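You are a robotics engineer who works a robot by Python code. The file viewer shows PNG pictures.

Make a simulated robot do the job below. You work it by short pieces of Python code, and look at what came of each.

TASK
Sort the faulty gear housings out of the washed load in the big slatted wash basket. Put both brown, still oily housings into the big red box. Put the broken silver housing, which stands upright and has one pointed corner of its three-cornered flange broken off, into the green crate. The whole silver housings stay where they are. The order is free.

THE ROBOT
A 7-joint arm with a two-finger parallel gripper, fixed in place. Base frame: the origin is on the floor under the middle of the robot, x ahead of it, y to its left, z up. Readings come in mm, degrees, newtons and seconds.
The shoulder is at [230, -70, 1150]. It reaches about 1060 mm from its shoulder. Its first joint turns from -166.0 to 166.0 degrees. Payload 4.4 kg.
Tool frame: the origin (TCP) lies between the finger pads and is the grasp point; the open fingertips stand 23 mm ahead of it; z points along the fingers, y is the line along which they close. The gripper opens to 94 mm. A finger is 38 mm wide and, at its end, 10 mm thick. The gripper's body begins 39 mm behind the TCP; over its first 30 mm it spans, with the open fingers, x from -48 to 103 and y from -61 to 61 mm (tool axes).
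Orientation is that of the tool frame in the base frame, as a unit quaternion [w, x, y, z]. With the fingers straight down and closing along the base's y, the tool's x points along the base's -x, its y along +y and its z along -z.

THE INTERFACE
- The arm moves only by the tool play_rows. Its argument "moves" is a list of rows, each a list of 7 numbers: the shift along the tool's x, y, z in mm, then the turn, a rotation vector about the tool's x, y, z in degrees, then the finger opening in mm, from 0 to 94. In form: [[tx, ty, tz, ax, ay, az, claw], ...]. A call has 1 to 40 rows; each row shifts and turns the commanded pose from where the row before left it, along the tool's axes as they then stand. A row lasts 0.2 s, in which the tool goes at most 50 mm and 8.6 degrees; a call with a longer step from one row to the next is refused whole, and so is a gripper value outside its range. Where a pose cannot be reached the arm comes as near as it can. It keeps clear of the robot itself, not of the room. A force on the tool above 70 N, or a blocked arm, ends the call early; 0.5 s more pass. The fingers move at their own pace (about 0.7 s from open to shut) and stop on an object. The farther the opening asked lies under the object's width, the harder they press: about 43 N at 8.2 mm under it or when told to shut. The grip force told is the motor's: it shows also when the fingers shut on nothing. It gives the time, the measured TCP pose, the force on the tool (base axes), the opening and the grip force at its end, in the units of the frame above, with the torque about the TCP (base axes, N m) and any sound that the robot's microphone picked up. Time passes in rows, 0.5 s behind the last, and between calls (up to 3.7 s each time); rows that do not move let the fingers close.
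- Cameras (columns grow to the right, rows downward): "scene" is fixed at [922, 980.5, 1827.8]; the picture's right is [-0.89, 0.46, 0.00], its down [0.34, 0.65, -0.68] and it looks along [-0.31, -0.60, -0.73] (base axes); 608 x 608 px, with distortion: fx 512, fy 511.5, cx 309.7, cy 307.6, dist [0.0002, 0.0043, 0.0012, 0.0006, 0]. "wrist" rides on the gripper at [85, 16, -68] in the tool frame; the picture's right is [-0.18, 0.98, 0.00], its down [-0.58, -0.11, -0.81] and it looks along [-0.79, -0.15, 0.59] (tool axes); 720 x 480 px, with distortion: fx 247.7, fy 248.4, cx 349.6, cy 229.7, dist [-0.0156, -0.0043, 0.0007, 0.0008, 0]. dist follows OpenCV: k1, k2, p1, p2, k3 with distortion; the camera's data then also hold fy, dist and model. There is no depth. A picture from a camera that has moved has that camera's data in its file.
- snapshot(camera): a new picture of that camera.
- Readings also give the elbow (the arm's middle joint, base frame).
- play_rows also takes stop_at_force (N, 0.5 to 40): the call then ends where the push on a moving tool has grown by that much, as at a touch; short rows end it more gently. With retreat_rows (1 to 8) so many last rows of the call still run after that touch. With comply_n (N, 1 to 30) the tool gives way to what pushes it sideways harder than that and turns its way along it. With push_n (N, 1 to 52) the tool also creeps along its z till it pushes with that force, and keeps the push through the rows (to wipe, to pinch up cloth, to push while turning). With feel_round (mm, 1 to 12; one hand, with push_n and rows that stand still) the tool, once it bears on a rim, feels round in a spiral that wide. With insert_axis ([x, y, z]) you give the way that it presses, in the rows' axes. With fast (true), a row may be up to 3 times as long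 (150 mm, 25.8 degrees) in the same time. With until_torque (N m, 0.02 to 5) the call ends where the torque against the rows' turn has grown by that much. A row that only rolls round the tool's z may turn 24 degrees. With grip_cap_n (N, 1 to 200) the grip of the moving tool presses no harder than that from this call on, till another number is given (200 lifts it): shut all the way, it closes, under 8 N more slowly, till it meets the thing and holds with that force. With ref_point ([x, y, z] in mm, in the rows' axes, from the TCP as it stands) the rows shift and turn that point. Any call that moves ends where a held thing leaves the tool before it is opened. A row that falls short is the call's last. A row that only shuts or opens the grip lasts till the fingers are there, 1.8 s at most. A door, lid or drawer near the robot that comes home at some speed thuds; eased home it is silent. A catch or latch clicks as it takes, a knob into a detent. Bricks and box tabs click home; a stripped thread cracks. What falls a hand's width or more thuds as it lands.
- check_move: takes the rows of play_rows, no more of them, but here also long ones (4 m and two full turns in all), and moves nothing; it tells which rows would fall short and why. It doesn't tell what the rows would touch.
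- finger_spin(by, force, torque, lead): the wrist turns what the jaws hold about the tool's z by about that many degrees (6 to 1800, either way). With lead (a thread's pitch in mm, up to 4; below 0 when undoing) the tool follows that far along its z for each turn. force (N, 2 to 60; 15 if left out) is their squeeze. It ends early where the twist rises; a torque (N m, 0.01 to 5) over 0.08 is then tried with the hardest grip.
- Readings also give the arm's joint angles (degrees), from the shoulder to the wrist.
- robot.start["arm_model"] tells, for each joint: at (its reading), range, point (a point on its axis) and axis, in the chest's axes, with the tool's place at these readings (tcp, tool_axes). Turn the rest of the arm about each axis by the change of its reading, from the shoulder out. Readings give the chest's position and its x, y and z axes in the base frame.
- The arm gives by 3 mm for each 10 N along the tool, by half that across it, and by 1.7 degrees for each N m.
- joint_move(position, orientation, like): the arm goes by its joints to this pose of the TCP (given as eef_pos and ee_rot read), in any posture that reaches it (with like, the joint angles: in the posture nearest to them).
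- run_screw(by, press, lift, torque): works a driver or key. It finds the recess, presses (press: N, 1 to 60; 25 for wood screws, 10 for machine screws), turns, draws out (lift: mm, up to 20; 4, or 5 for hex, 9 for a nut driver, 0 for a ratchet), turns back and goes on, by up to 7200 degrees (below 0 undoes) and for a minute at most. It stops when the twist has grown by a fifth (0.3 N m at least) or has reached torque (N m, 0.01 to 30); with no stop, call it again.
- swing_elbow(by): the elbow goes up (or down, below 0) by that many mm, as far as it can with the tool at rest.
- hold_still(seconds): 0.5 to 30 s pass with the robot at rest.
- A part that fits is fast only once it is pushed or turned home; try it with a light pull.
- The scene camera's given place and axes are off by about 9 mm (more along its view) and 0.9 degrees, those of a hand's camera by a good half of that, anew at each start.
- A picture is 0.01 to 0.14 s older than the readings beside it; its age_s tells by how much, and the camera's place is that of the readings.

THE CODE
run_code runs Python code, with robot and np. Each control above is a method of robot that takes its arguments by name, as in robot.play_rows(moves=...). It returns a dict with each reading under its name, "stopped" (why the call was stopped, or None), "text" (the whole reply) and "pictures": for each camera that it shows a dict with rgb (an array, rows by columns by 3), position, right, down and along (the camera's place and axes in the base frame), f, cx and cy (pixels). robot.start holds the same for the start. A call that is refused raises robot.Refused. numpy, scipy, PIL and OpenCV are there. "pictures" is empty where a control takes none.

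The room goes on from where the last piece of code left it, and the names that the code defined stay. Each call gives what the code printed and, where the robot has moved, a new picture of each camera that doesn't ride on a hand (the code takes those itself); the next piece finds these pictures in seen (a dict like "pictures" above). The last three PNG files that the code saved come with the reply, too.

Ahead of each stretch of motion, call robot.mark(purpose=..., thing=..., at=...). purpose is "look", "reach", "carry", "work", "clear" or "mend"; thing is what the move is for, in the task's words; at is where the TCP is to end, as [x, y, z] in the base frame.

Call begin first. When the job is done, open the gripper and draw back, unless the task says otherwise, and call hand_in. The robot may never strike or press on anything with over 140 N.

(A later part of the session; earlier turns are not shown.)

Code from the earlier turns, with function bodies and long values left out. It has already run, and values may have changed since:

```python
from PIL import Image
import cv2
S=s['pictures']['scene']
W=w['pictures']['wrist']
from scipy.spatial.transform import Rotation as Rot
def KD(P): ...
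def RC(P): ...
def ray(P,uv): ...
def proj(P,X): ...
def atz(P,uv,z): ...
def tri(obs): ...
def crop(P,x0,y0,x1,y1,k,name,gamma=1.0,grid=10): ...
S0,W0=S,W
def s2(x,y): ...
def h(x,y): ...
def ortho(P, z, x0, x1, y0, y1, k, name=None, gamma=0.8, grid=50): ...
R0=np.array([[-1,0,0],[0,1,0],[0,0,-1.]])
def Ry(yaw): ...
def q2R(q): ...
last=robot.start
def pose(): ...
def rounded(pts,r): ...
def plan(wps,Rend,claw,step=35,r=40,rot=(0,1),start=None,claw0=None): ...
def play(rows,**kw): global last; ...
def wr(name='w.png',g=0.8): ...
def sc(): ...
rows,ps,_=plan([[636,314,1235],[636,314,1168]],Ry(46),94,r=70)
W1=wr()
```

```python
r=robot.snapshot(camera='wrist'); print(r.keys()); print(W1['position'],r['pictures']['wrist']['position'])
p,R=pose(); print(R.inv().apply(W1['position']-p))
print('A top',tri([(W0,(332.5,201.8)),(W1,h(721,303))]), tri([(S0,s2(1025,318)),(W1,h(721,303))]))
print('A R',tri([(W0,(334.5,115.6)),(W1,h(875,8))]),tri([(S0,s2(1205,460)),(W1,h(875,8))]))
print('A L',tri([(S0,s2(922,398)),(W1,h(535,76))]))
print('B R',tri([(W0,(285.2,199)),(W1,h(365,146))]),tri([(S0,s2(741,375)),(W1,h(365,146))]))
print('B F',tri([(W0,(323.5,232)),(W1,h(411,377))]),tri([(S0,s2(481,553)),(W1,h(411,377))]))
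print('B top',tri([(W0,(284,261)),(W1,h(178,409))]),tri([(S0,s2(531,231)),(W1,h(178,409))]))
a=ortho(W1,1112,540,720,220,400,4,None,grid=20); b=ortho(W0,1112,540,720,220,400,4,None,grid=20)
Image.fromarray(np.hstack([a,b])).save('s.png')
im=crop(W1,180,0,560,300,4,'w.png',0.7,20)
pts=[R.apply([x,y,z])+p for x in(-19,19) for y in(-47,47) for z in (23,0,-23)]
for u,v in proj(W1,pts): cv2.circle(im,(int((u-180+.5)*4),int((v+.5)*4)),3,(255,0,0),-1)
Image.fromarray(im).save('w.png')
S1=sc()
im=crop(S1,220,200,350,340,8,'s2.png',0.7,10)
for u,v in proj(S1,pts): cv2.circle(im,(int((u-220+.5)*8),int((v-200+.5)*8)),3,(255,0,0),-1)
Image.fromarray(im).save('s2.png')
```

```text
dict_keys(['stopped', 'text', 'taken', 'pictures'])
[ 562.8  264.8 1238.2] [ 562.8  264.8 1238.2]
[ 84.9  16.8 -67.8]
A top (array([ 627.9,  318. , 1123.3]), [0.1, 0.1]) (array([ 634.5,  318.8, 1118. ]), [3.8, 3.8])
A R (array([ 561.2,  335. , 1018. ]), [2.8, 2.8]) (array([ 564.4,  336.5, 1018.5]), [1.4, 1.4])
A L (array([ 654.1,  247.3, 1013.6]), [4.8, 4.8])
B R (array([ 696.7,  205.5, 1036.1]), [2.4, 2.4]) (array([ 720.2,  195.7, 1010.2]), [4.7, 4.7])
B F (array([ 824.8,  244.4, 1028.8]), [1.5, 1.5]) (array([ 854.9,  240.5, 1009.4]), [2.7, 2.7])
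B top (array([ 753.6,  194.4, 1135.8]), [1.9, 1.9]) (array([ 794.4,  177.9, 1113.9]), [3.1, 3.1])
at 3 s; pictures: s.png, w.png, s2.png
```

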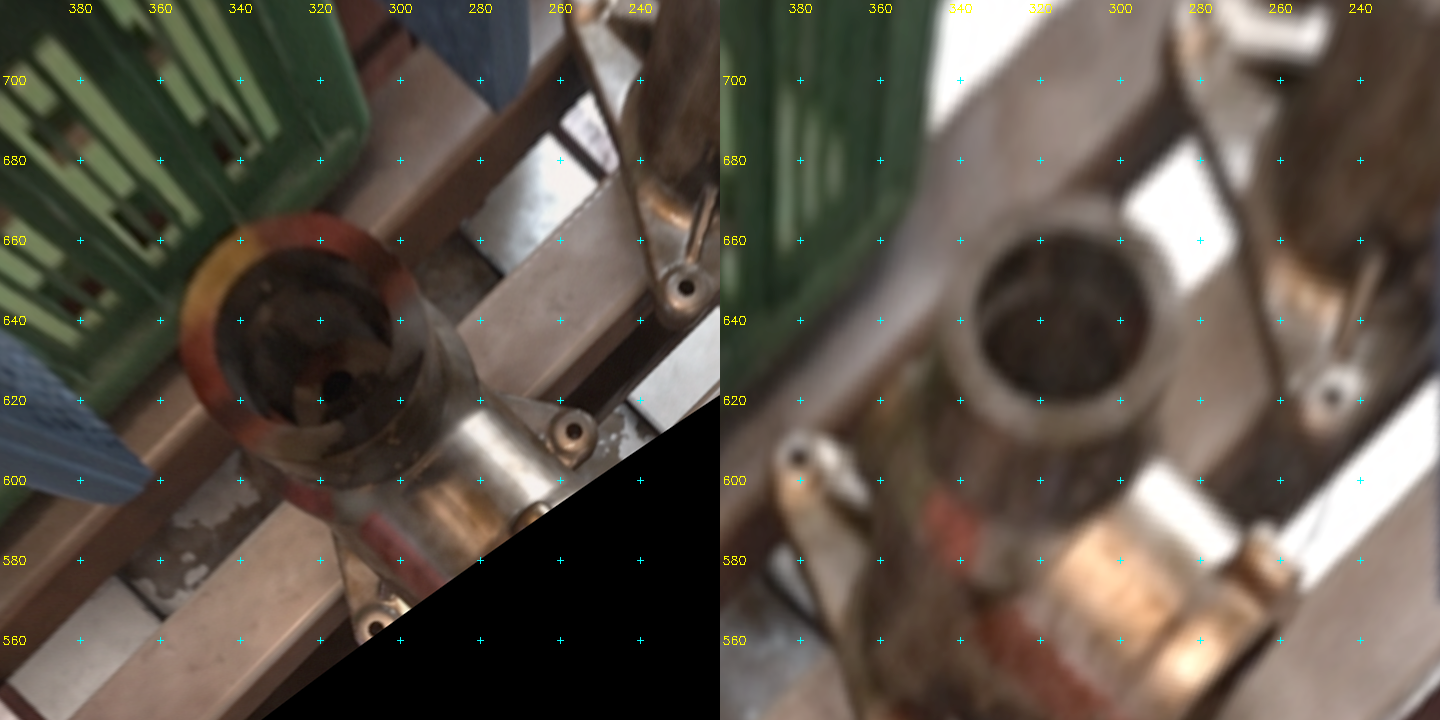

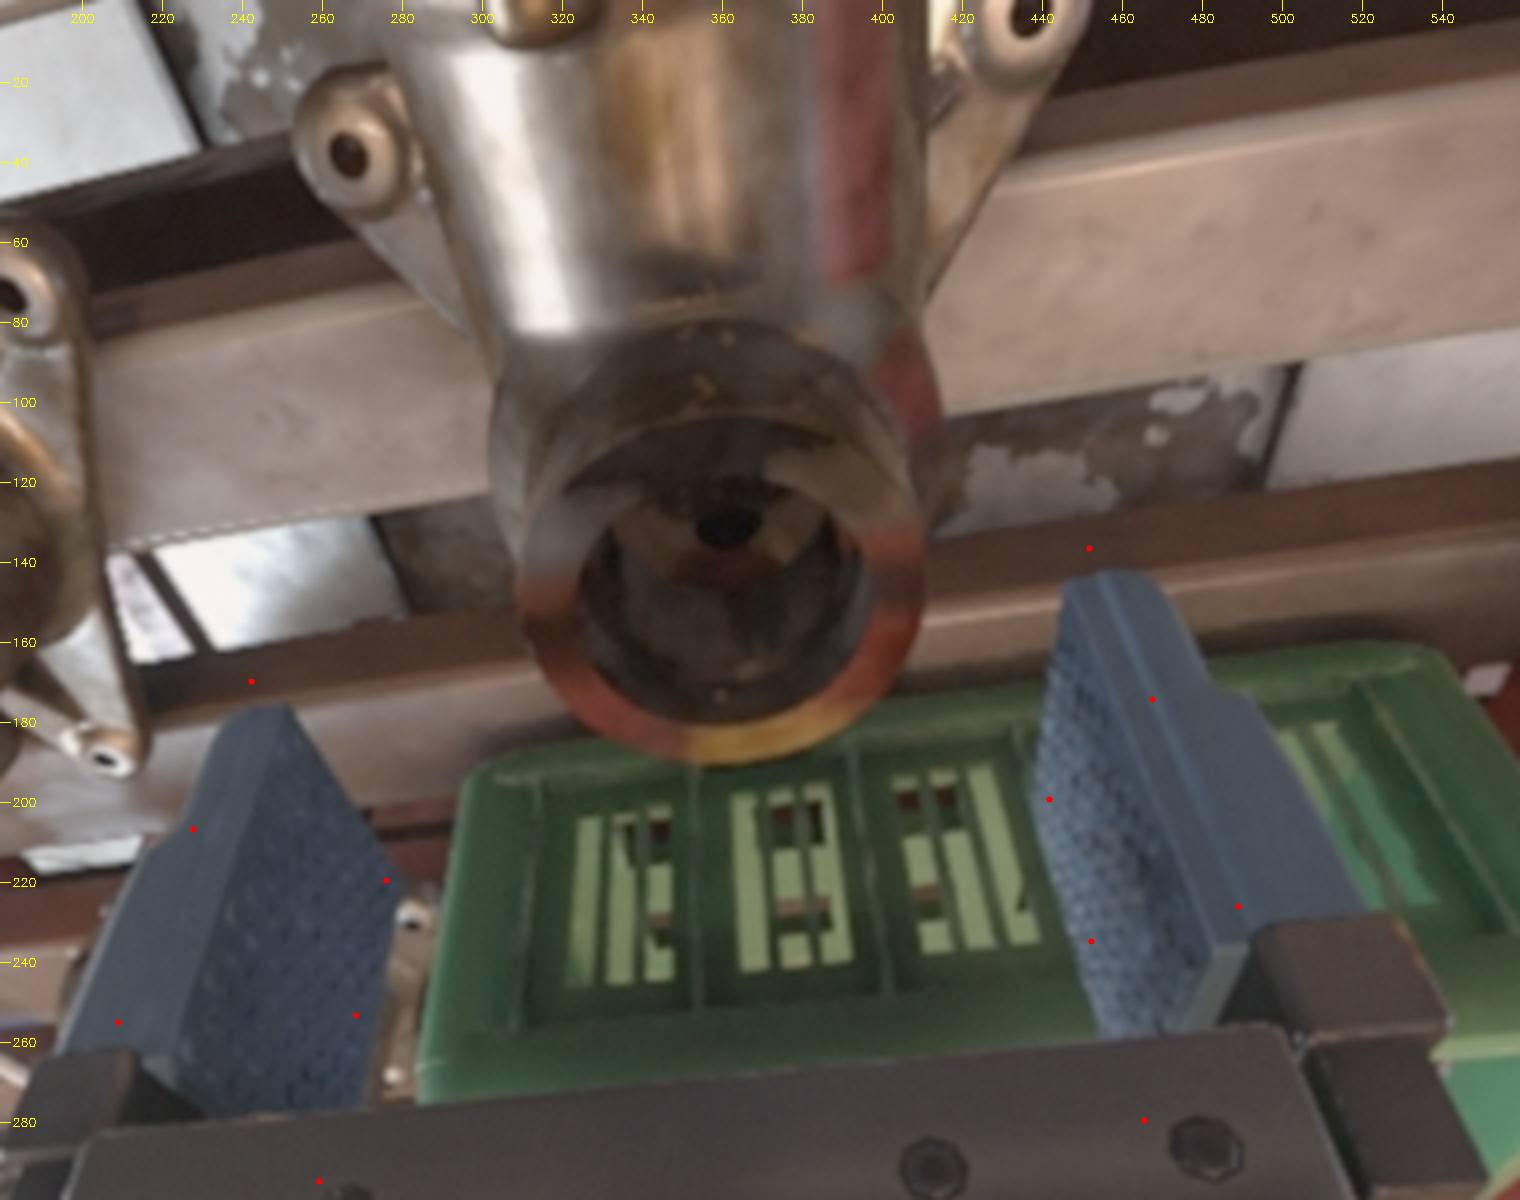

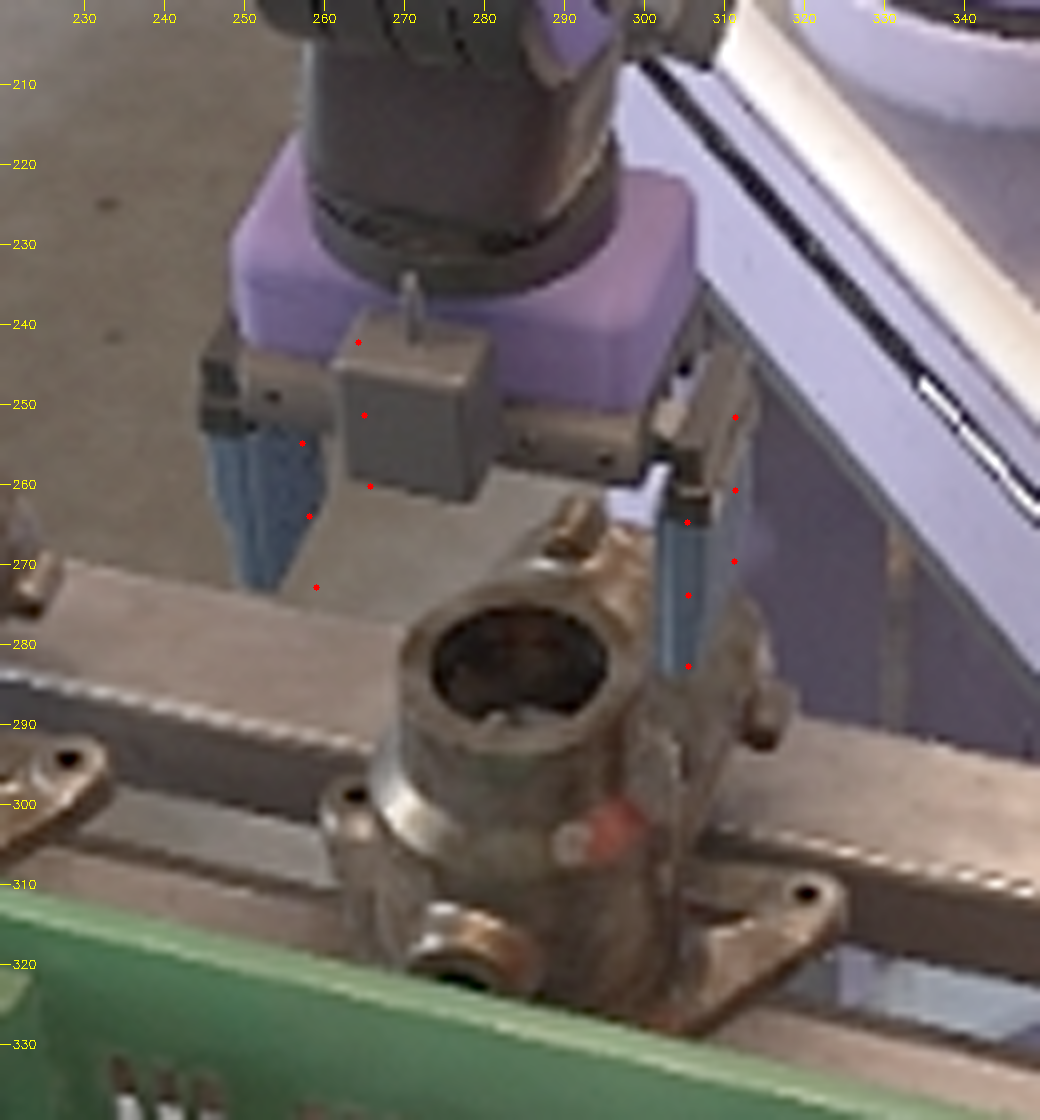

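```python
from scipy.optimize import least_squares
def adj(P,d):
    Q=dict(P); M=RC(P); Q['position']=np.array(P['position'])+M.T@d[:3]
    M2=(M.T@Rot.from_rotvec(np.radians(d[3:6])).as_matrix()).T
    Q['right'],Q['down'],Q['along']=M2; return Q
p1,R1=pose(); p0,R0_=np.array(robot.start['eef_pos']),q2R(robot.start['ee_rot'])
print(R0_.inv().apply(W0['position']-p0))
p0=W0['position']-R0_.apply([85,16,-68]); p1=W1['position']-R1.apply([85,16,-68]); print(p0,p1)
cams={'S':S0,'W0':W0,'W1':W1}
feat={
'Atop':{'S':(284.5,282.7),'W0':(332.5,201.8),'W1':(360.5,151.5)},
'AR':{'S':(320.2,311.1),'W0':(334.5,115.6),'W1':(436.5,3.2)},
'AL':{'S':(264,298.8),'W1':(266.5,38)},
'BR':{'S':(227.9,294.3),'W0':(285.2,199),'W1':h(365,146)},
'BF':{'S':(175.5,330.1),'W0':(323.5,232),'W1':(205,188.8)},
'Btop':{'S':s2(531,231),'W0':(283.7,261),'W1':h(179,411)},
'red2':{'S':h(730,872),'W0':h(1238,452),'W1':h(1110,695)},
}
known=[('W1',p1+R1.apply([19,-47,23]),(251.5,176),2.5),('W1',p1+R1.apply([19,47,23]),(446,143),2.5),
('W1',p1+R1.apply([-19,-47,23]),(281,222),2),('W1',p1+R1.apply([-19,47,23]),(437.5,199),2),
('S',p1+R1.apply([-19,-47,23]),(254.3,273.5),1),('S',p1+R1.apply([-19,47,23]),(302,283.7),1)]
def BA():
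    names=list(feat); X0=[tri([(cams[c],uv) for c,uv in feat[n].items()])[0] for n in names]
    def res(x):
        C={c:adj(P,x[:6] if c=='S' else x[6:12]) for c,P in cams.items()}
        r=list(x[:6]/[5,5,8,.55,.55,.55])+list(x[6:12]/[3,3,5,.33,.33,.33])
        for i,n in enumerate(names):
            for c,uv in feat[n].items(): r+=list((proj(C[c],x[12+3*i:15+3*i])[0]-uv)/(2.5 if n[:3] in('red','gre') else 0.7))
        for c,X,uv,sg in known: r+=list((proj(C[c],X)[0]-uv)/sg)
        return np.array(r)
    o=least_squares(res,np.r_[np.zeros(12),np.ravel(X0)])
    print(np.round(o.x[:12],2).tolist(),o.cost); print(o.fun)
    out={n:o.x[12+3*i:15+3*i] for i,n in enumerate(names)}
    for n in out: print(n,out[n])
    return o.x[:6],o.x[6:12],out
dS,dW,F=BA()
```

```text
[ 84.9  16.  -70.2]
[ 459.7  374.6 1297.6] [ 633.3  314.9 1170.2]
[-0.21, -0.61, 1.87, -0.01, 0.52, 0.43, -1.37, 0.31, -8.3, 0.25, 0.48, 0.25] 10.317839523367986
[-0.  -0.1  0.2 -0.   1.   0.8 -0.5  0.1 -1.7  0.7  1.5  0.7  0.2 -0.2
 -0.4 -1.1 -0.2  0.5 -0.6  0.4  0.2  0.4  0.2 -0.2  0.6  0.2 -0.2  0.1
  0.7  0.2  0.7 -0.9 -0.6  0.3 -0.1  0.1 -0.   1.6  0.4 -0.7 -0.2 -0.4
  0.4 -0.   0.  -0.1 -0.4  0.4 -0.3  0.3  0.7 -0.2 -0.1 -0.7 -0.   0.3
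  0.1 -0.6  0.1  1.   0.1  0.1 -0.8 -0.5]
Atop [ 627.8  318.7 1118.8]
AR [ 556.3  335.7 1014.3]
AL [ 646.   246.  1013.4]
BR [ 710.7  195.9 1013.2]
BF [ 846.4  239.9 1011.3]
Btop [ 784.4  178.8 1117.5]
red2 [ 687.8  700.9 1175.4]
at 3 s; pictures: none, as the robot has not moved
```

```python
Sa=adj(S0,dS); W0a=adj(W0,dW); W1a=adj(W1,dW)
ims=[ortho(P,1118.5,570,690,260,380,4,None,grid=20) for P in (Sa,W0a,W1a)]
ims2=[ortho(P,1118.5,725,845,120,240,4,None,grid=20) for P in (Sa,W0a,W1a)]
Image.fromarray(np.vstack([np.hstack(ims),np.hstack(ims2)])).save('s.png')
Ct=atz(Sa,(126.7,350.7),1118); print('C',Ct,'CF',atz(Sa,(116.5,423.7),1012))
print('AF',atz(W0a,(373.8,178.6),1013))
for n,uv in dict(r1=(817,520),r2=(1142,577),r3=(1170,992),r4=(727,875)).items(): print(n,atz(Sa,h(*uv),1178))
for n,uv in dict(r1=(808,648),r2=(1064,704)).items(): print('floor',n,atz(Sa,h(*uv),1007))
print(atz(W0a,h(1125,283),1007))
print('green corner',tri([(Sa,h(428,622)),(W0a,h(730,528))]),tri([(Sa,h(735,692)),(W0a,h(1025,315))]),tri([(Sa,h(817,522)),(W0a,h(855,45))]))
for n,uv in dict(g1=(425,620),g2=(740,692),g3=(683,925),g4=(313,808)).items(): print(n,atz(Sa,h(*uv),1140))
def circ(c,r,z): t=np.linspace(0,2*np.pi,60); return np.stack([c[0]+r*np.cos(t),c[1]+r*np.sin(t),np.full(60,z)],1)
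def vcirc(c,yaw,d,r,z):
    t=np.linspace(0,2*np.pi,60); u=np.array([np.cos(np.radians(yaw)),np.sin(np.radians(yaw)),0]); v=np.array([-u[1],u[0],0])
    return np.array([c[0],c[1],z])-u*d+np.outer(r*np.cos(t),v)+np.outer(r*np.sin(t),[0,0,1])
def over(P,box,k,name,sets,g=0.7):
    im=crop(P,*box,k,name,g,20)
    for i,X in enumerate(sets):
        for u,v in proj(P,X): cv2.circle(im,(int((u-box[0]+.5)*k),int((v-box[1]+.5)*k)),2,[(255,0,0),(0,255,0),(0,200,255),(255,255,0),(255,0,255)][i%5],-1)
    Image.fromarray(im).save(name)
def model(c,yaw): return [circ(c,30,c[2]),circ(c,30,c[2]-25),circ(c,39,c[2]-34),vcirc(c,yaw,80,42,c[2]-58),circ(c,39,c[2]-105)]
over(Sa,(90,300,200,440),8,'s2.png',model(Ct,43))
over(W0a,(260,90,400,230),8,'w.png',model(F['Atop'],45))
```

```text
C [ 946.1  342.3 1118. ] CF [1007.4  403.2 1012. ]
AF [ 691.4  380.7 1013. ]
r1 [ 418.8  427.  1178. ]
r2 [ 205.7  624.4 1178. ]
r3 [ 481.5  905.3 1178. ]
r4 [ 689.9  702.4 1178. ]
floor r1 [ 412.6  443.7 1007. ]
floor r2 [ 226.9  625.4 1007. ]
[ 671.3  703.6 1007. ]
green corner (array([ 782.9,  345.8, 1142.1]), [0.3, 0.3]) (array([ 576.8,  542.6, 1137.8]), [1.7, 1.7]) (array([ 421. ,  430.5, 1179.1]), [0.4, 0.4])
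g1 [ 784.   340.6 1140. ]
g2 [ 575.2  544.6 1140. ]
g3 [ 725.   705.1 1140. ]
g4 [ 930.8  487.4 1140. ]
at 3 s; pictures: s.png, s2.png, w.png
```

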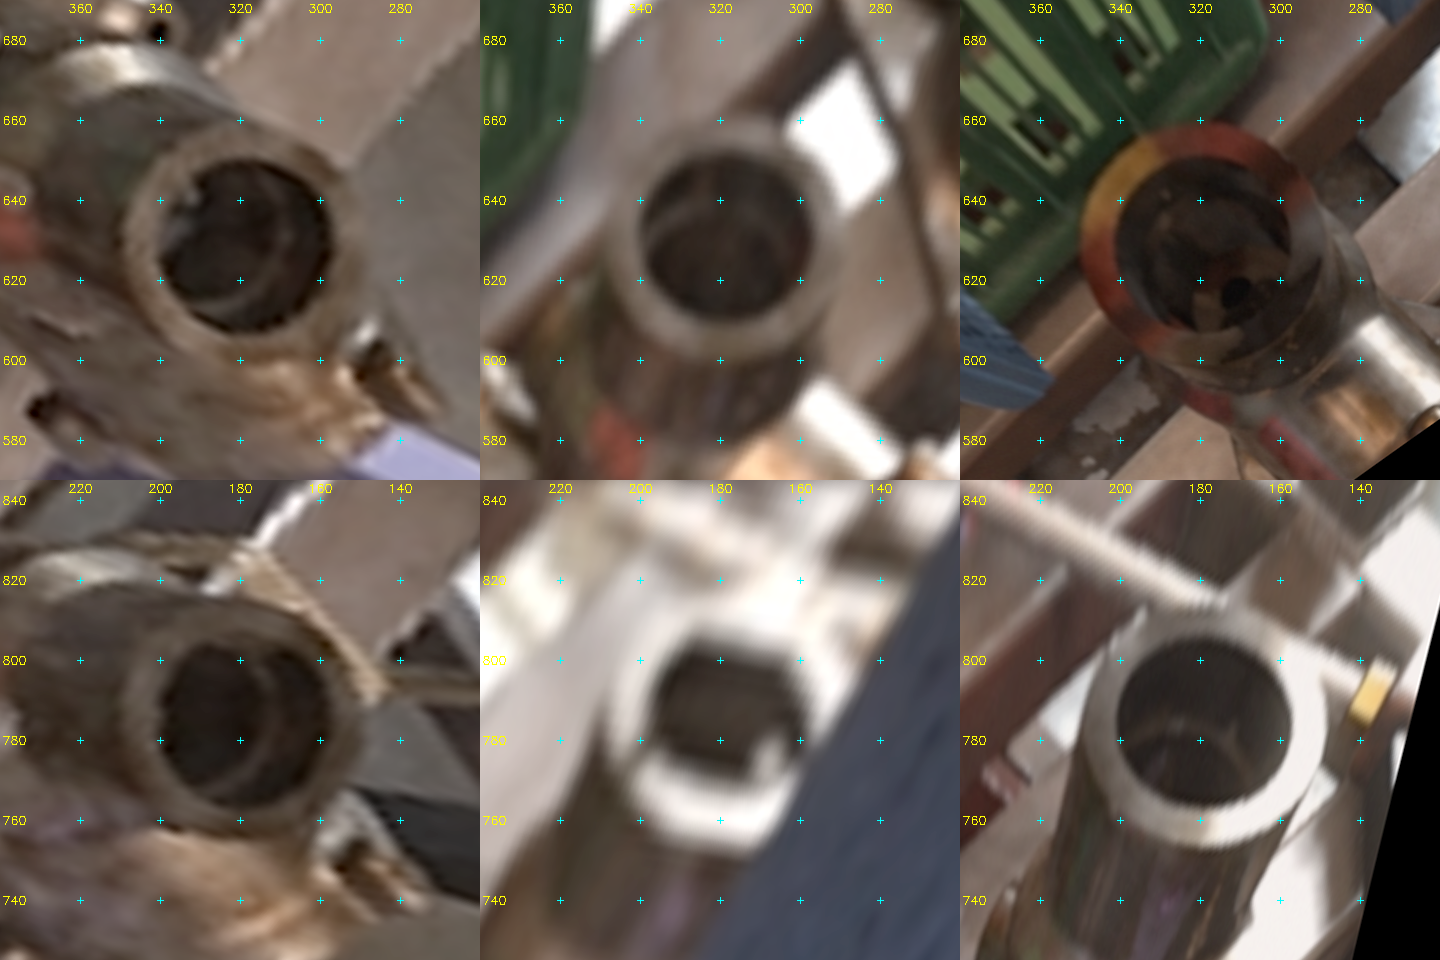

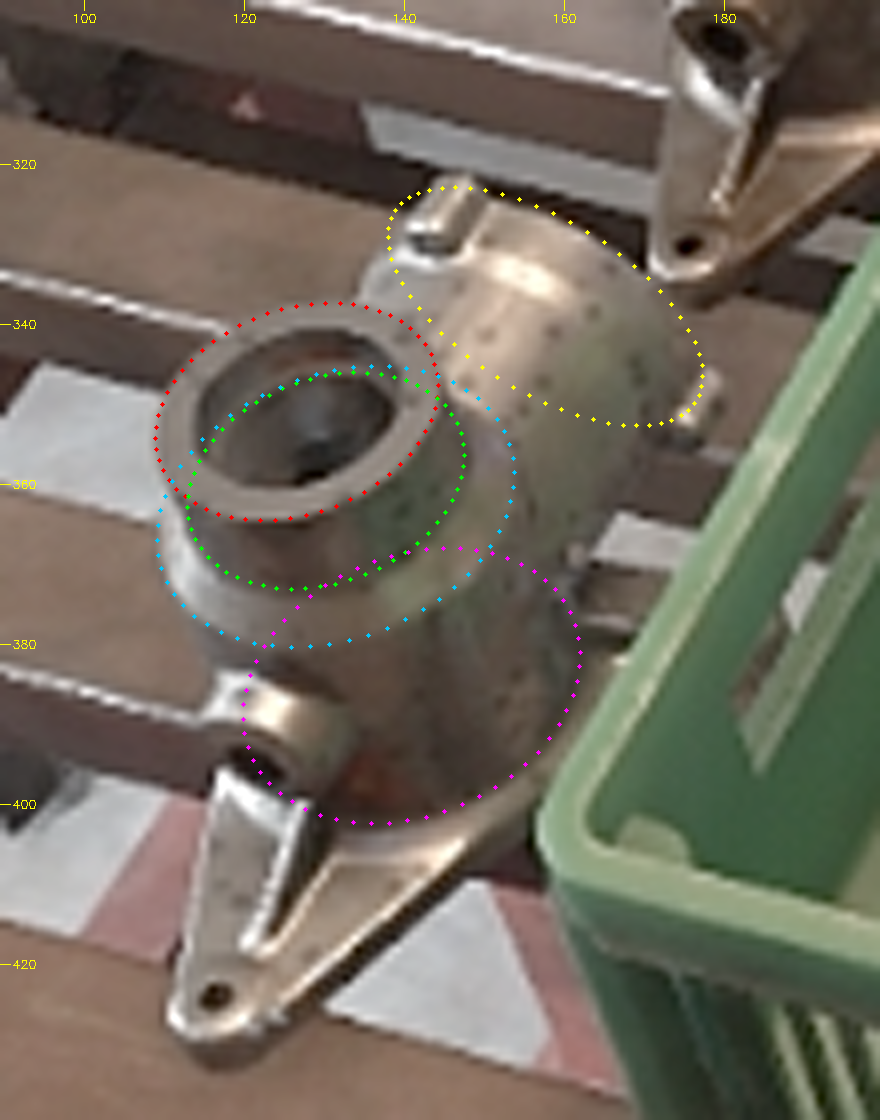

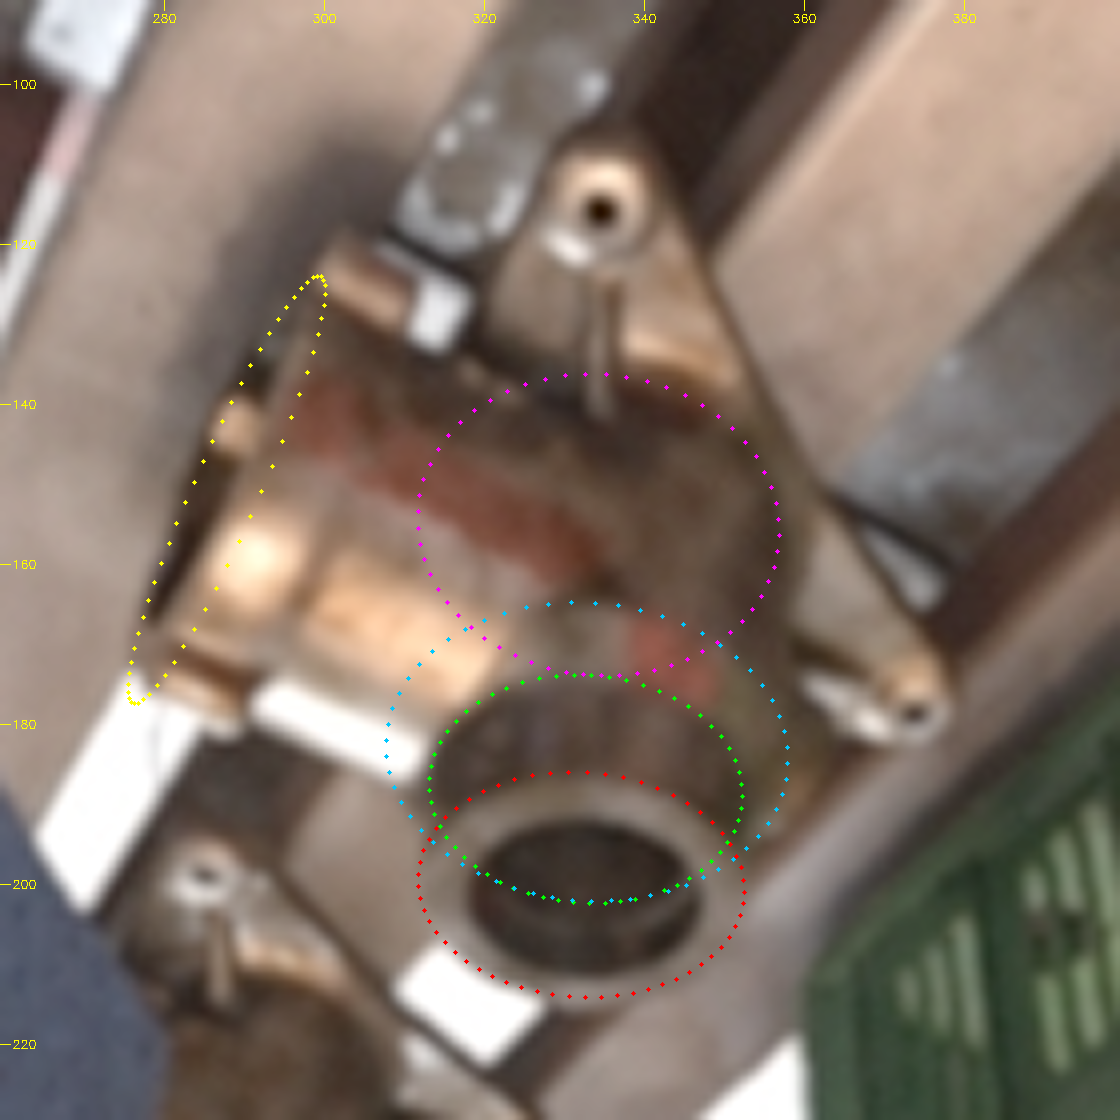

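```python
from scipy.spatial import ConvexHull, cKDTree
from scipy.optimize import minimize
def dense(poly,s=3):
    o=[]
    for a,b in zip(poly,np.roll(poly,-1,0)):
        n=max(1,int(np.linalg.norm(b-a)/s)); o+=[a+(b-a)*i/n for i in range(n)]
    return np.array(o)
pp=np.vstack([circ(c,12,0)[::4,:2] for c in [(88,0),(-38,64),(-38,-64)]]); fl=pp[ConvexHull(pp).vertices]
bar=np.array([[-78,-50],[0,-42],[0,42],[-78,50.]])
hand=np.array([[48,-63],[48,63],[-105,63],[-105,-63.]])
def T2(P,x): a=np.radians(x[2]); return P@np.array([[np.cos(a),np.sin(a)],[-np.sin(a),np.cos(a)]])+x[:2]
def sep(P,Q):
    best=-1e9
    for A,B in((P,Q),(Q,P)):
        e=np.roll(A,-1,0)-A; n=np.stack([e[:,1],-e[:,0]],1); n/=np.linalg.norm(n,axis=1)[:,None]
        best=max(best,((B@n.T).min(0)-(A@n.T).max(0)).max())
    return best
def wall(P,L,Wd): return min(L-np.abs(P[:,0]).max(),Wd-np.abs(P[:,1]).max())
def clr(a,b):
    c=[wall(T2(np.vstack([fl,bar]),x),183,130) for x in(a,b)]+[wall(T2(hand,x),186,135) for x in(a,b)]
    c+=[min(sep(T2(P,a),T2(Q,b)) for P in(fl,bar) for Q in(fl,bar))]; return np.array(c)
rng=np.random.default_rng(0)
for ya,yb in [(0,0),(20,20),(30,30),(45,45),(60,60),(90,90),(30,0),(0,30),(45,20),(20,45),(-30,-30),(60,30),(30,60)]:
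    best=None
    for k in range(10):
        o=minimize(lambda x:-clr(np.r_[x[:2],ya],np.r_[x[2:],yb]).min(),np.array([80,0,-80,0])+rng.normal(0,30,4),method='Nelder-Mead')
        if best is None or o.fun<best.fun: best=o
    print(ya,yb,best.x,round(-best.fun,1))
```

```text
0 0 [ 85.5  -2.3 -83.5  56.7] -2.5
20 20 [ 76.8 -29.1 -54.4  48.6] 10.8
30 30 [ 84.6 -14.4 -53.2  46. ] 10.4
45 45 [ 95.1  -3.6 -50.2  43.4] 12.4
60 60 [ 91.4   3.5 -62.9   3.8] 16.0
90 90 [ 85.3   7.5 -85.4  -8.3] 21.7
30 0 [ 87.9 -20.8 -73.8  45.9] 7.2
0 30 [ 77.4 -16.  -58.   50.9] 5.5
45 20 [ 95.7   1.6 -54.   47.6] 11.8
20 45 [ 80.  -31.6 -56.8  40.2] 8.3
-30 -30 [ 84.5  14.8 -53.2 -46.1] 10.3
60 30 [ 90.8   1.3 -48.7  42.5] 13.9
30 60 [ 84.4 -16.7 -68.3  31.2] 10.6
at 3 s; pictures: none, as the robot has not moved
```

```python
def pose():
    P=robot.snapshot(camera='wrist')['pictures']['wrist']
    R=Rot.from_matrix(RC(P).T@np.linalg.inv(R0_.inv().as_matrix()@RC(W0).T))
    return P['position']-R.apply([85,16,-68]),R
print(pose()[0],pose()[1].as_quat().round(4).tolist())
rows,ps,_=plan([[628,319,1145],[628,319,1119]],Ry(45),86,step=20,r=15)
robot.mark(purpose='reach',thing='near brown oily housing',at=[628,319,1119])
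play(rows+[[0,0,0,0,0,0,86],[0,0,0,0,0,0,0]])
print(pose()[0])
W2=wr()
```

```text
[ 633.4  314.8 1170.2] [-0.3904, 0.9206, 0.0, 0.0001]
time: 5.0
eef_pos: [630.0, 318.4, 1117.9]
ee_rot: [0.001, -0.382, 0.924, 0.0]
ft_force: [-1.5, 2.5, -0.7]
mean force: [-0.88, 0.56, 0.11]
torque: [-0.12, -0.23, 0.0]
width: 61.3
grasp_force: 43.5
joint angles: [-43.1, 24.4, 1.4, 110.1, -1.0, 45.2, 0.2]
elbow: [399.6, 88.4, 1558.3]
joints allow a turn about the tool's z of: [230.0, -230.0]
chest position: [231.3, 0.3, 1149.1]
chest axes: [[1.0, 0.0, -0.0012], [0.0, 1.0, -0.0004], [0.0012, 0.0004, 1.0]]
[ 630.1  317.9 1118.6]
at 5 s; pictures: scene, w.png
```

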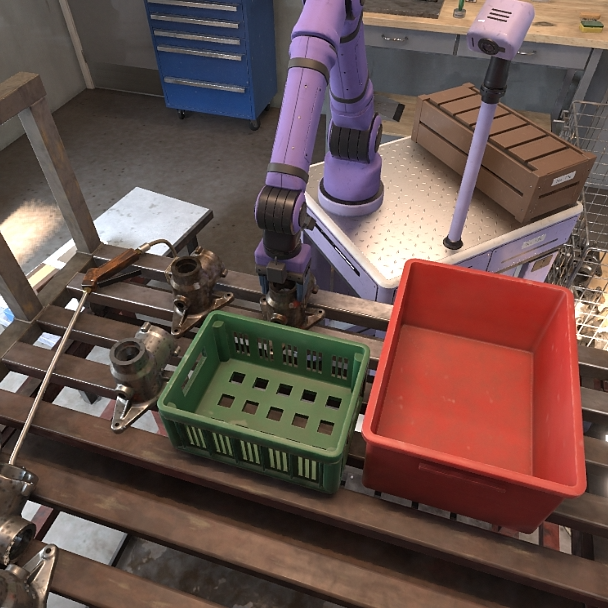

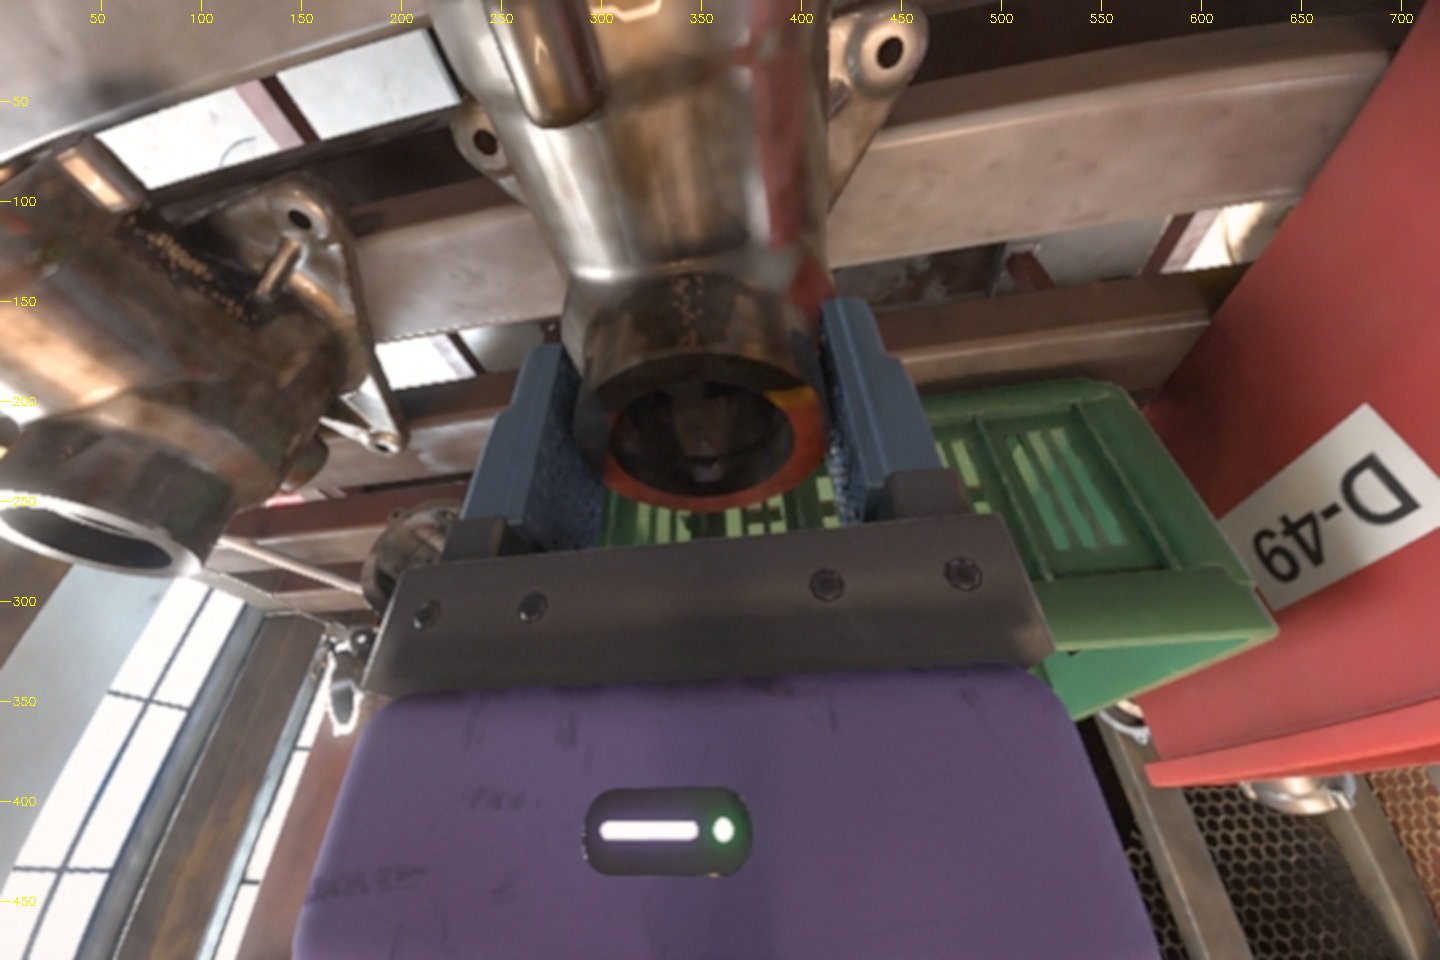

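```python
robot.mark(purpose='carry',thing='near brown oily housing to the big red box',at=[505,728,1123])
rows,ps,_=plan([[622,310,1185]],Ry(45),0,step=22)
play(rows)
print(pose()[0])
W3=wr()
```

```text
time: 6.3
eef_pos: [622.4, 308.8, 1185.6]
ee_rot: [0.001, -0.385, 0.923, 0.0]
ft_force: [-0.4, -0.2, -12.7]
torque: [0.09, -0.11, 0.04]
width: 61.3
grasp_force: 43.2
joint angles: [-42.4, 18.6, 2.0, 108.4, -0.8, 52.9, -0.5]
elbow: [367.7, 58.2, 1581.5]
joints allow a turn about the tool's z of: [200.0, -230.0]
chest position: [231.8, 0.2, 1150.0]
chest axes: [[1.0, 0.0, -0.0014], [0.0, 1.0, -0.0005], [0.0014, 0.0005, 1.0]]
[ 623.   308.  1184.6]
at 6 s; pictures: scene, w.png
```

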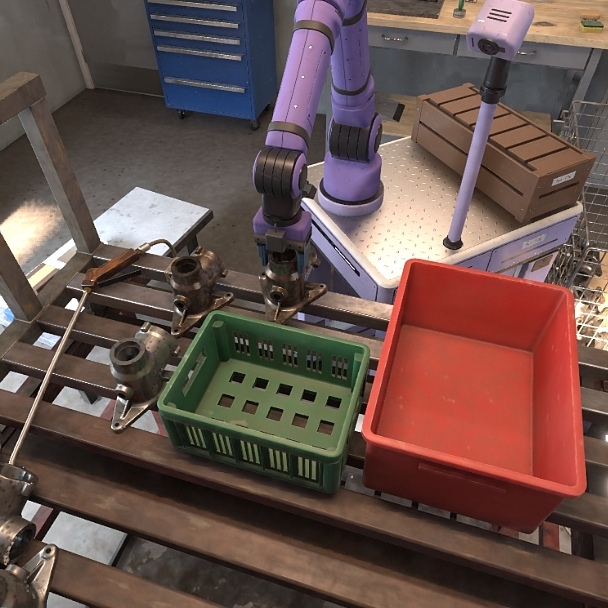

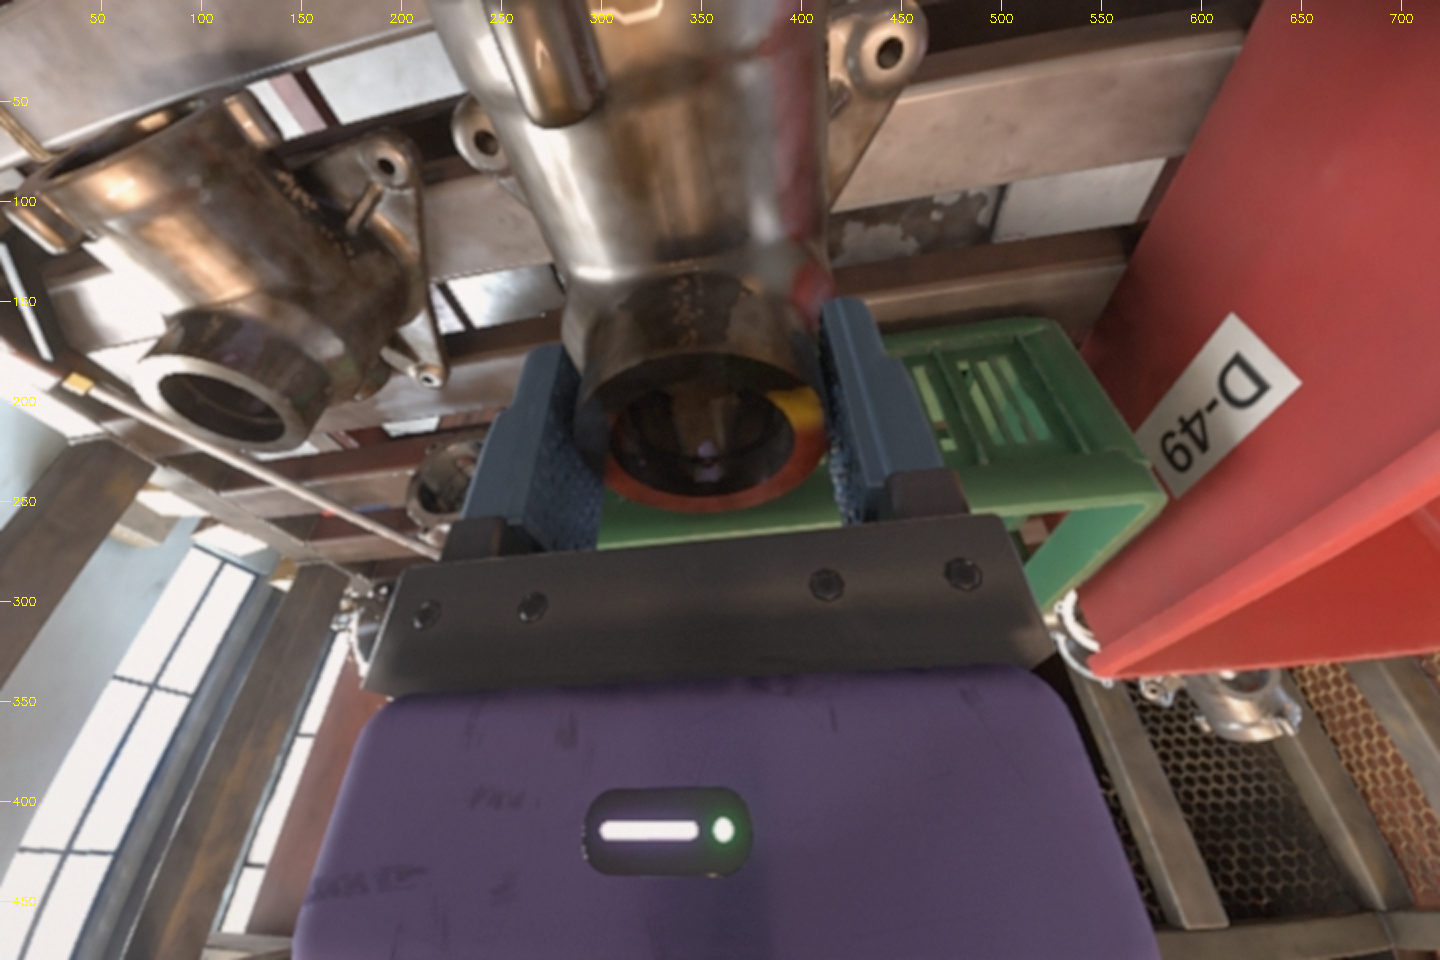

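```python
def boxcloud(c,yaw,L,Wd,Lf,Wf,ztop,lip):
    o=[]
    for z in np.arange(1005,ztop+1,4):
        t=(z-1005)/(ztop-1005); l=Lf+(L-lip-Lf)*t; w_=Wf+(Wd-lip-Wf)*t
        P=T2(dense(np.array([[l,w_],[-l,w_],[-l,-w_],[l,-w_]]),4),np.r_[c,yaw]); o.append(np.c_[P,np.full(len(P),z)])
    for z in (ztop,ztop-10,ztop-20):
      for d in (0,lip/2,lip):
        l,w_=L-d,Wd-d; P=T2(dense(np.array([[l,w_],[-l,w_],[-l,-w_],[l,-w_]]),4),np.r_[c,yaw]); o.append(np.c_[P,np.full(len(P),z)])
    return np.vstack(o)
RED=boxcloud([449,664.5],45.4,200,150,183,130,1179,13)
GRN=boxcloud([754,519.5],135,153,112,135,93,1141,12)
def ext(P,zs): P=dense(P,4); return np.vstack([np.c_[P,np.full(len(P),z)] for z in zs])
HOU=np.vstack([ext(fl,[-118,-106]),ext(bar,[-100,-80,-60,-40,-15]),circ((0,0),31,0),circ((0,0),39,-34),circ((0,0),39,-70)])  # x = front
HAND=np.vstack([ext(hand,[39,55,70,90,110])]+[ext(np.array([[-19,s*40],[19,s*40],[19,s*60],[-19,s*60.]]),[-23,-10,0,20]) for s in(-1,1)])
def place(Pc,p,R): return (R*Ry(0).inv()).apply(Pc)+p
def chk(ps,Rk,obst,held=True):
    T={k:cKDTree(v) for k,v in obst.items()}
    for i in range(len(ps)-1):
        o={}
        for t in(0.33,0.66,1):
            p=ps[i]*(1-t)+ps[i+1]*t; R=Rk[i]*Rot.from_rotvec((Rk[i].inv()*Rk[i+1]).as_rotvec()*t)
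            X=place(np.vstack([HOU,HAND]) if held else HAND,p,R)
            for k in T: o[k]=min(o.get(k,1e9),round(T[k].query(X)[0].min()))
        print(ps[i+1],o,'reach',round(np.linalg.norm(ps[i+1]+[0,0,177]-[230,-70,1150])))
Bc=np.array([784.4,178.8,1118]); Cc=np.array([946,342.3,1118])
def redp(u,v,z): return np.r_[T2(np.array([[u,v]]),np.array([449,664.5,45.4]))[0],z]
rows,ps,Rk=plan([[618,312,1328],redp(15,-15,1328),redp(84,3,1185),redp(84,3,1145)],Ry(135.4),0,step=42,r=[70,45,25],rot=(0.14,0.72))
chk(ps,Rk,dict(red=RED,grn=GRN,B=place(HOU,Bc,Ry(45))))
print(robot.check_move(moves=rows)['text'])
```

```text
[ 622.8  308.2 1191.3] {'red': 164, 'grn': 45, 'B': 80} reach 587
[ 622.4  308.5 1202.9] {'red': 160, 'grn': 38, 'B': 81} reach 592
[ 621.8  309.  1219.6] {'red': 153, 'grn': 31, 'B': 82} reach 598
[ 621.   309.6 1241.4] {'red': 147, 'grn': 30, 'B': 83} reach 607
[ 619.9  310.7 1268.1] {'red': 144, 'grn': 30, 'B': 89} reach 620
[ 615.8  319.  1298.1] {'red': 138, 'grn': 35, 'B': 104} reach 637
[ 606.2  340.5 1320.2] {'red': 124, 'grn': 53, 'B': 130} reach 656
[ 593.9  369.6 1327.8] {'red': 104, 'grn': 66, 'B': 158} reach 672
[ 581.2  399.9 1328. ] {'red': 83, 'grn': 69, 'B': 185} reach 686
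[ 568.5  430.1 1328. ] {'red': 50, 'grn': 69, 'B': 211} reach 701
[ 555.8  460.4 1328. ] {'red': 31, 'grn': 69, 'B': 241} reach 717
[ 543.1  490.6 1328. ] {'red': 31, 'grn': 69, 'B': 270} reach 734
[ 530.5  520.9 1328. ] {'red': 31, 'grn': 69, 'B': 298} reach 752
[ 517.8  551.1 1328. ] {'red': 31, 'grn': 69, 'B': 329} reach 771
[ 505.1  581.4 1328. ] {'red': 31, 'grn': 69, 'B': 363} reach 791
[ 492.4  611.6 1328. ] {'red': 31, 'grn': 70, 'B': 400} reach 812
[ 480.7  642.  1325.6] {'red': 36, 'grn': 83, 'B': 431} reach 833
[ 476.7  669.1 1308.6] {'red': 48, 'grn': 96, 'B': 452} reach 848
[ 482.   685.1 1280.7] {'red': 45, 'grn': 88, 'B': 464} reach 853
[ 489.3  697.7 1251.4] {'red': 41, 'grn': 83, 'B': 467} reach 857
[ 496.3  709.9 1223.3] {'red': 36, 'grn': 83, 'B': 467} reach 861
[ 502.   719.8 1199.5] {'red': 32, 'grn': 87, 'B': 467} reach 866
[ 505.   725.  1178.9] {'red': 26, 'grn': 89, 'B': 468} reach 866
[ 505.8  726.4 1162.6] {'red': 24, 'grn': 88, 'B': 466} reach 864
[ 505.8  726.4 1151.3] {'red': 24, 'grn': 80, 'B': 463} reach 861
[ 505.8  726.4 1145. ] {'red': 24, 'grn': 77, 'B': 462} reach 860
every row is in reach
at 6 s; pictures: scene
```

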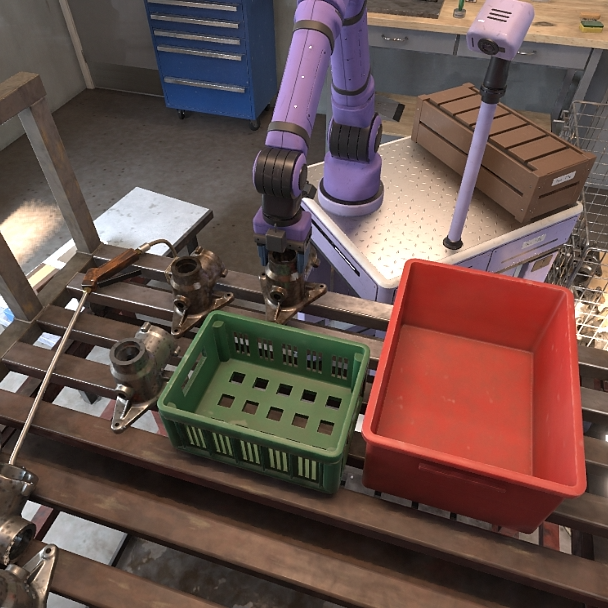

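```python
play(rows)
print(pose()[0])
W4=wr()
```

```text
time: 12.5
eef_pos: [505.6, 727.5, 1143.0]
ee_rot: [0.002, 0.926, -0.378, -0.001]
ft_force: [0.0, -0.7, -12.4]
torque: [0.04, 0.07, 0.01]
width: 61.3
grasp_force: 43.3
joint angles: [-65.1, 61.6, 19.5, 37.7, -17.2, 82.5, -58.6]
elbow: [401.1, 326.0, 1337.0]
joints allow a turn about the tool's z of: [240.0, -120.0]
chest position: [232.7, 1.0, 1149.6]
chest axes: [[1.0, 0.0, -0.0014], [0.0, 1.0, -0.0014], [0.0014, 0.0014, 1.0]]
[ 506.2  728.3 1143.7]
at 13 s; pictures: scene, w.png
```

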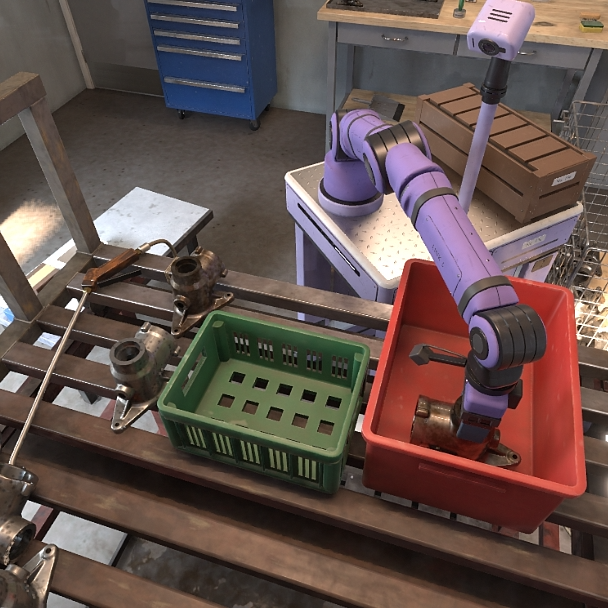

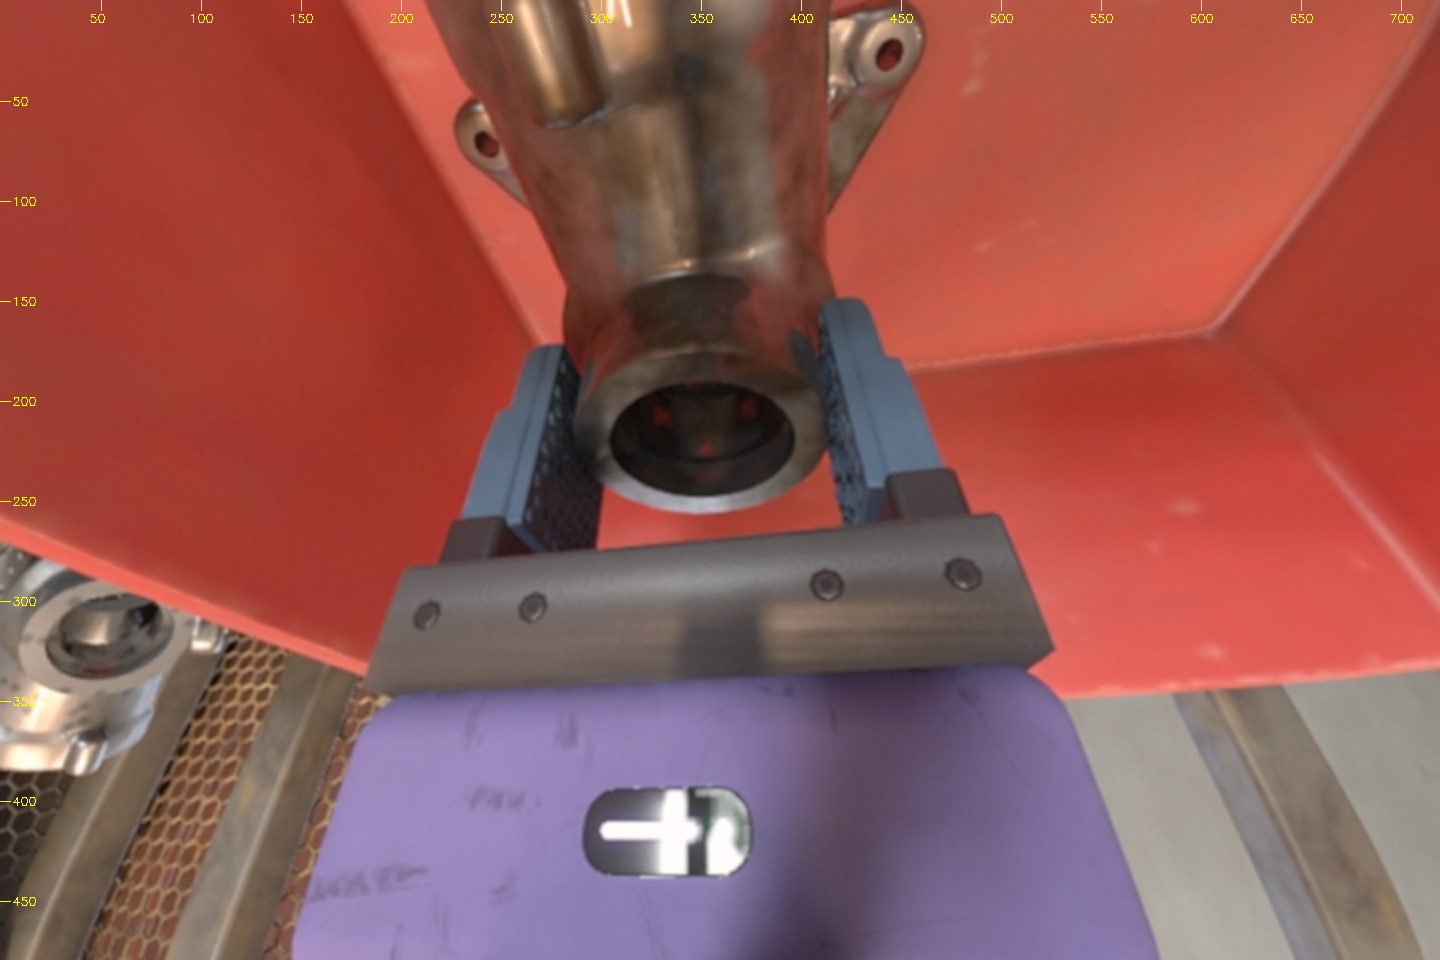

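```python
play([[0,0,5,0,0,0,0]]*3+[[0,0,3,0,0,0,0]]*5,stop_at_force=7)
print(pose()[0])
W5=wr()
W4a=adj(W4,dW); print(atz(W4a,h(1213,330),1005), T2(np.array([[-183,130]]),np.array([449,664.5,45.4])))
```

```text
time: 14.6
eef_pos: [505.4, 726.7, 1123.1]
ee_rot: [0.001, 0.925, -0.379, 0.002]
ft_force: [0.1, -0.1, -10.1]
torque: [0.12, -0.15, -0.02]
width: 61.3
grasp_force: 43.1
joint angles: [-64.8, 61.8, 19.2, 40.3, -17.4, 79.8, -58.1]
elbow: [399.6, 325.1, 1332.7]
joints allow a turn about the tool's z of: [240.0, -120.0]
chest position: [232.6, 1.0, 1149.6]
chest axes: [[1.0, 0.0, -0.0013], [0.0, 1.0, -0.0014], [0.0013, 0.0014, 1.0]]
stopped in row 8: the force on the tool changed by as much as was asked; the commanded pose now lies on the row's line, as far along as the tool got
[ 505.8  727.  1123.1]
[ 230.8  629.4 1005. ] [[227.9 625.5]]
at 15 s; pictures: scene, w.png
```

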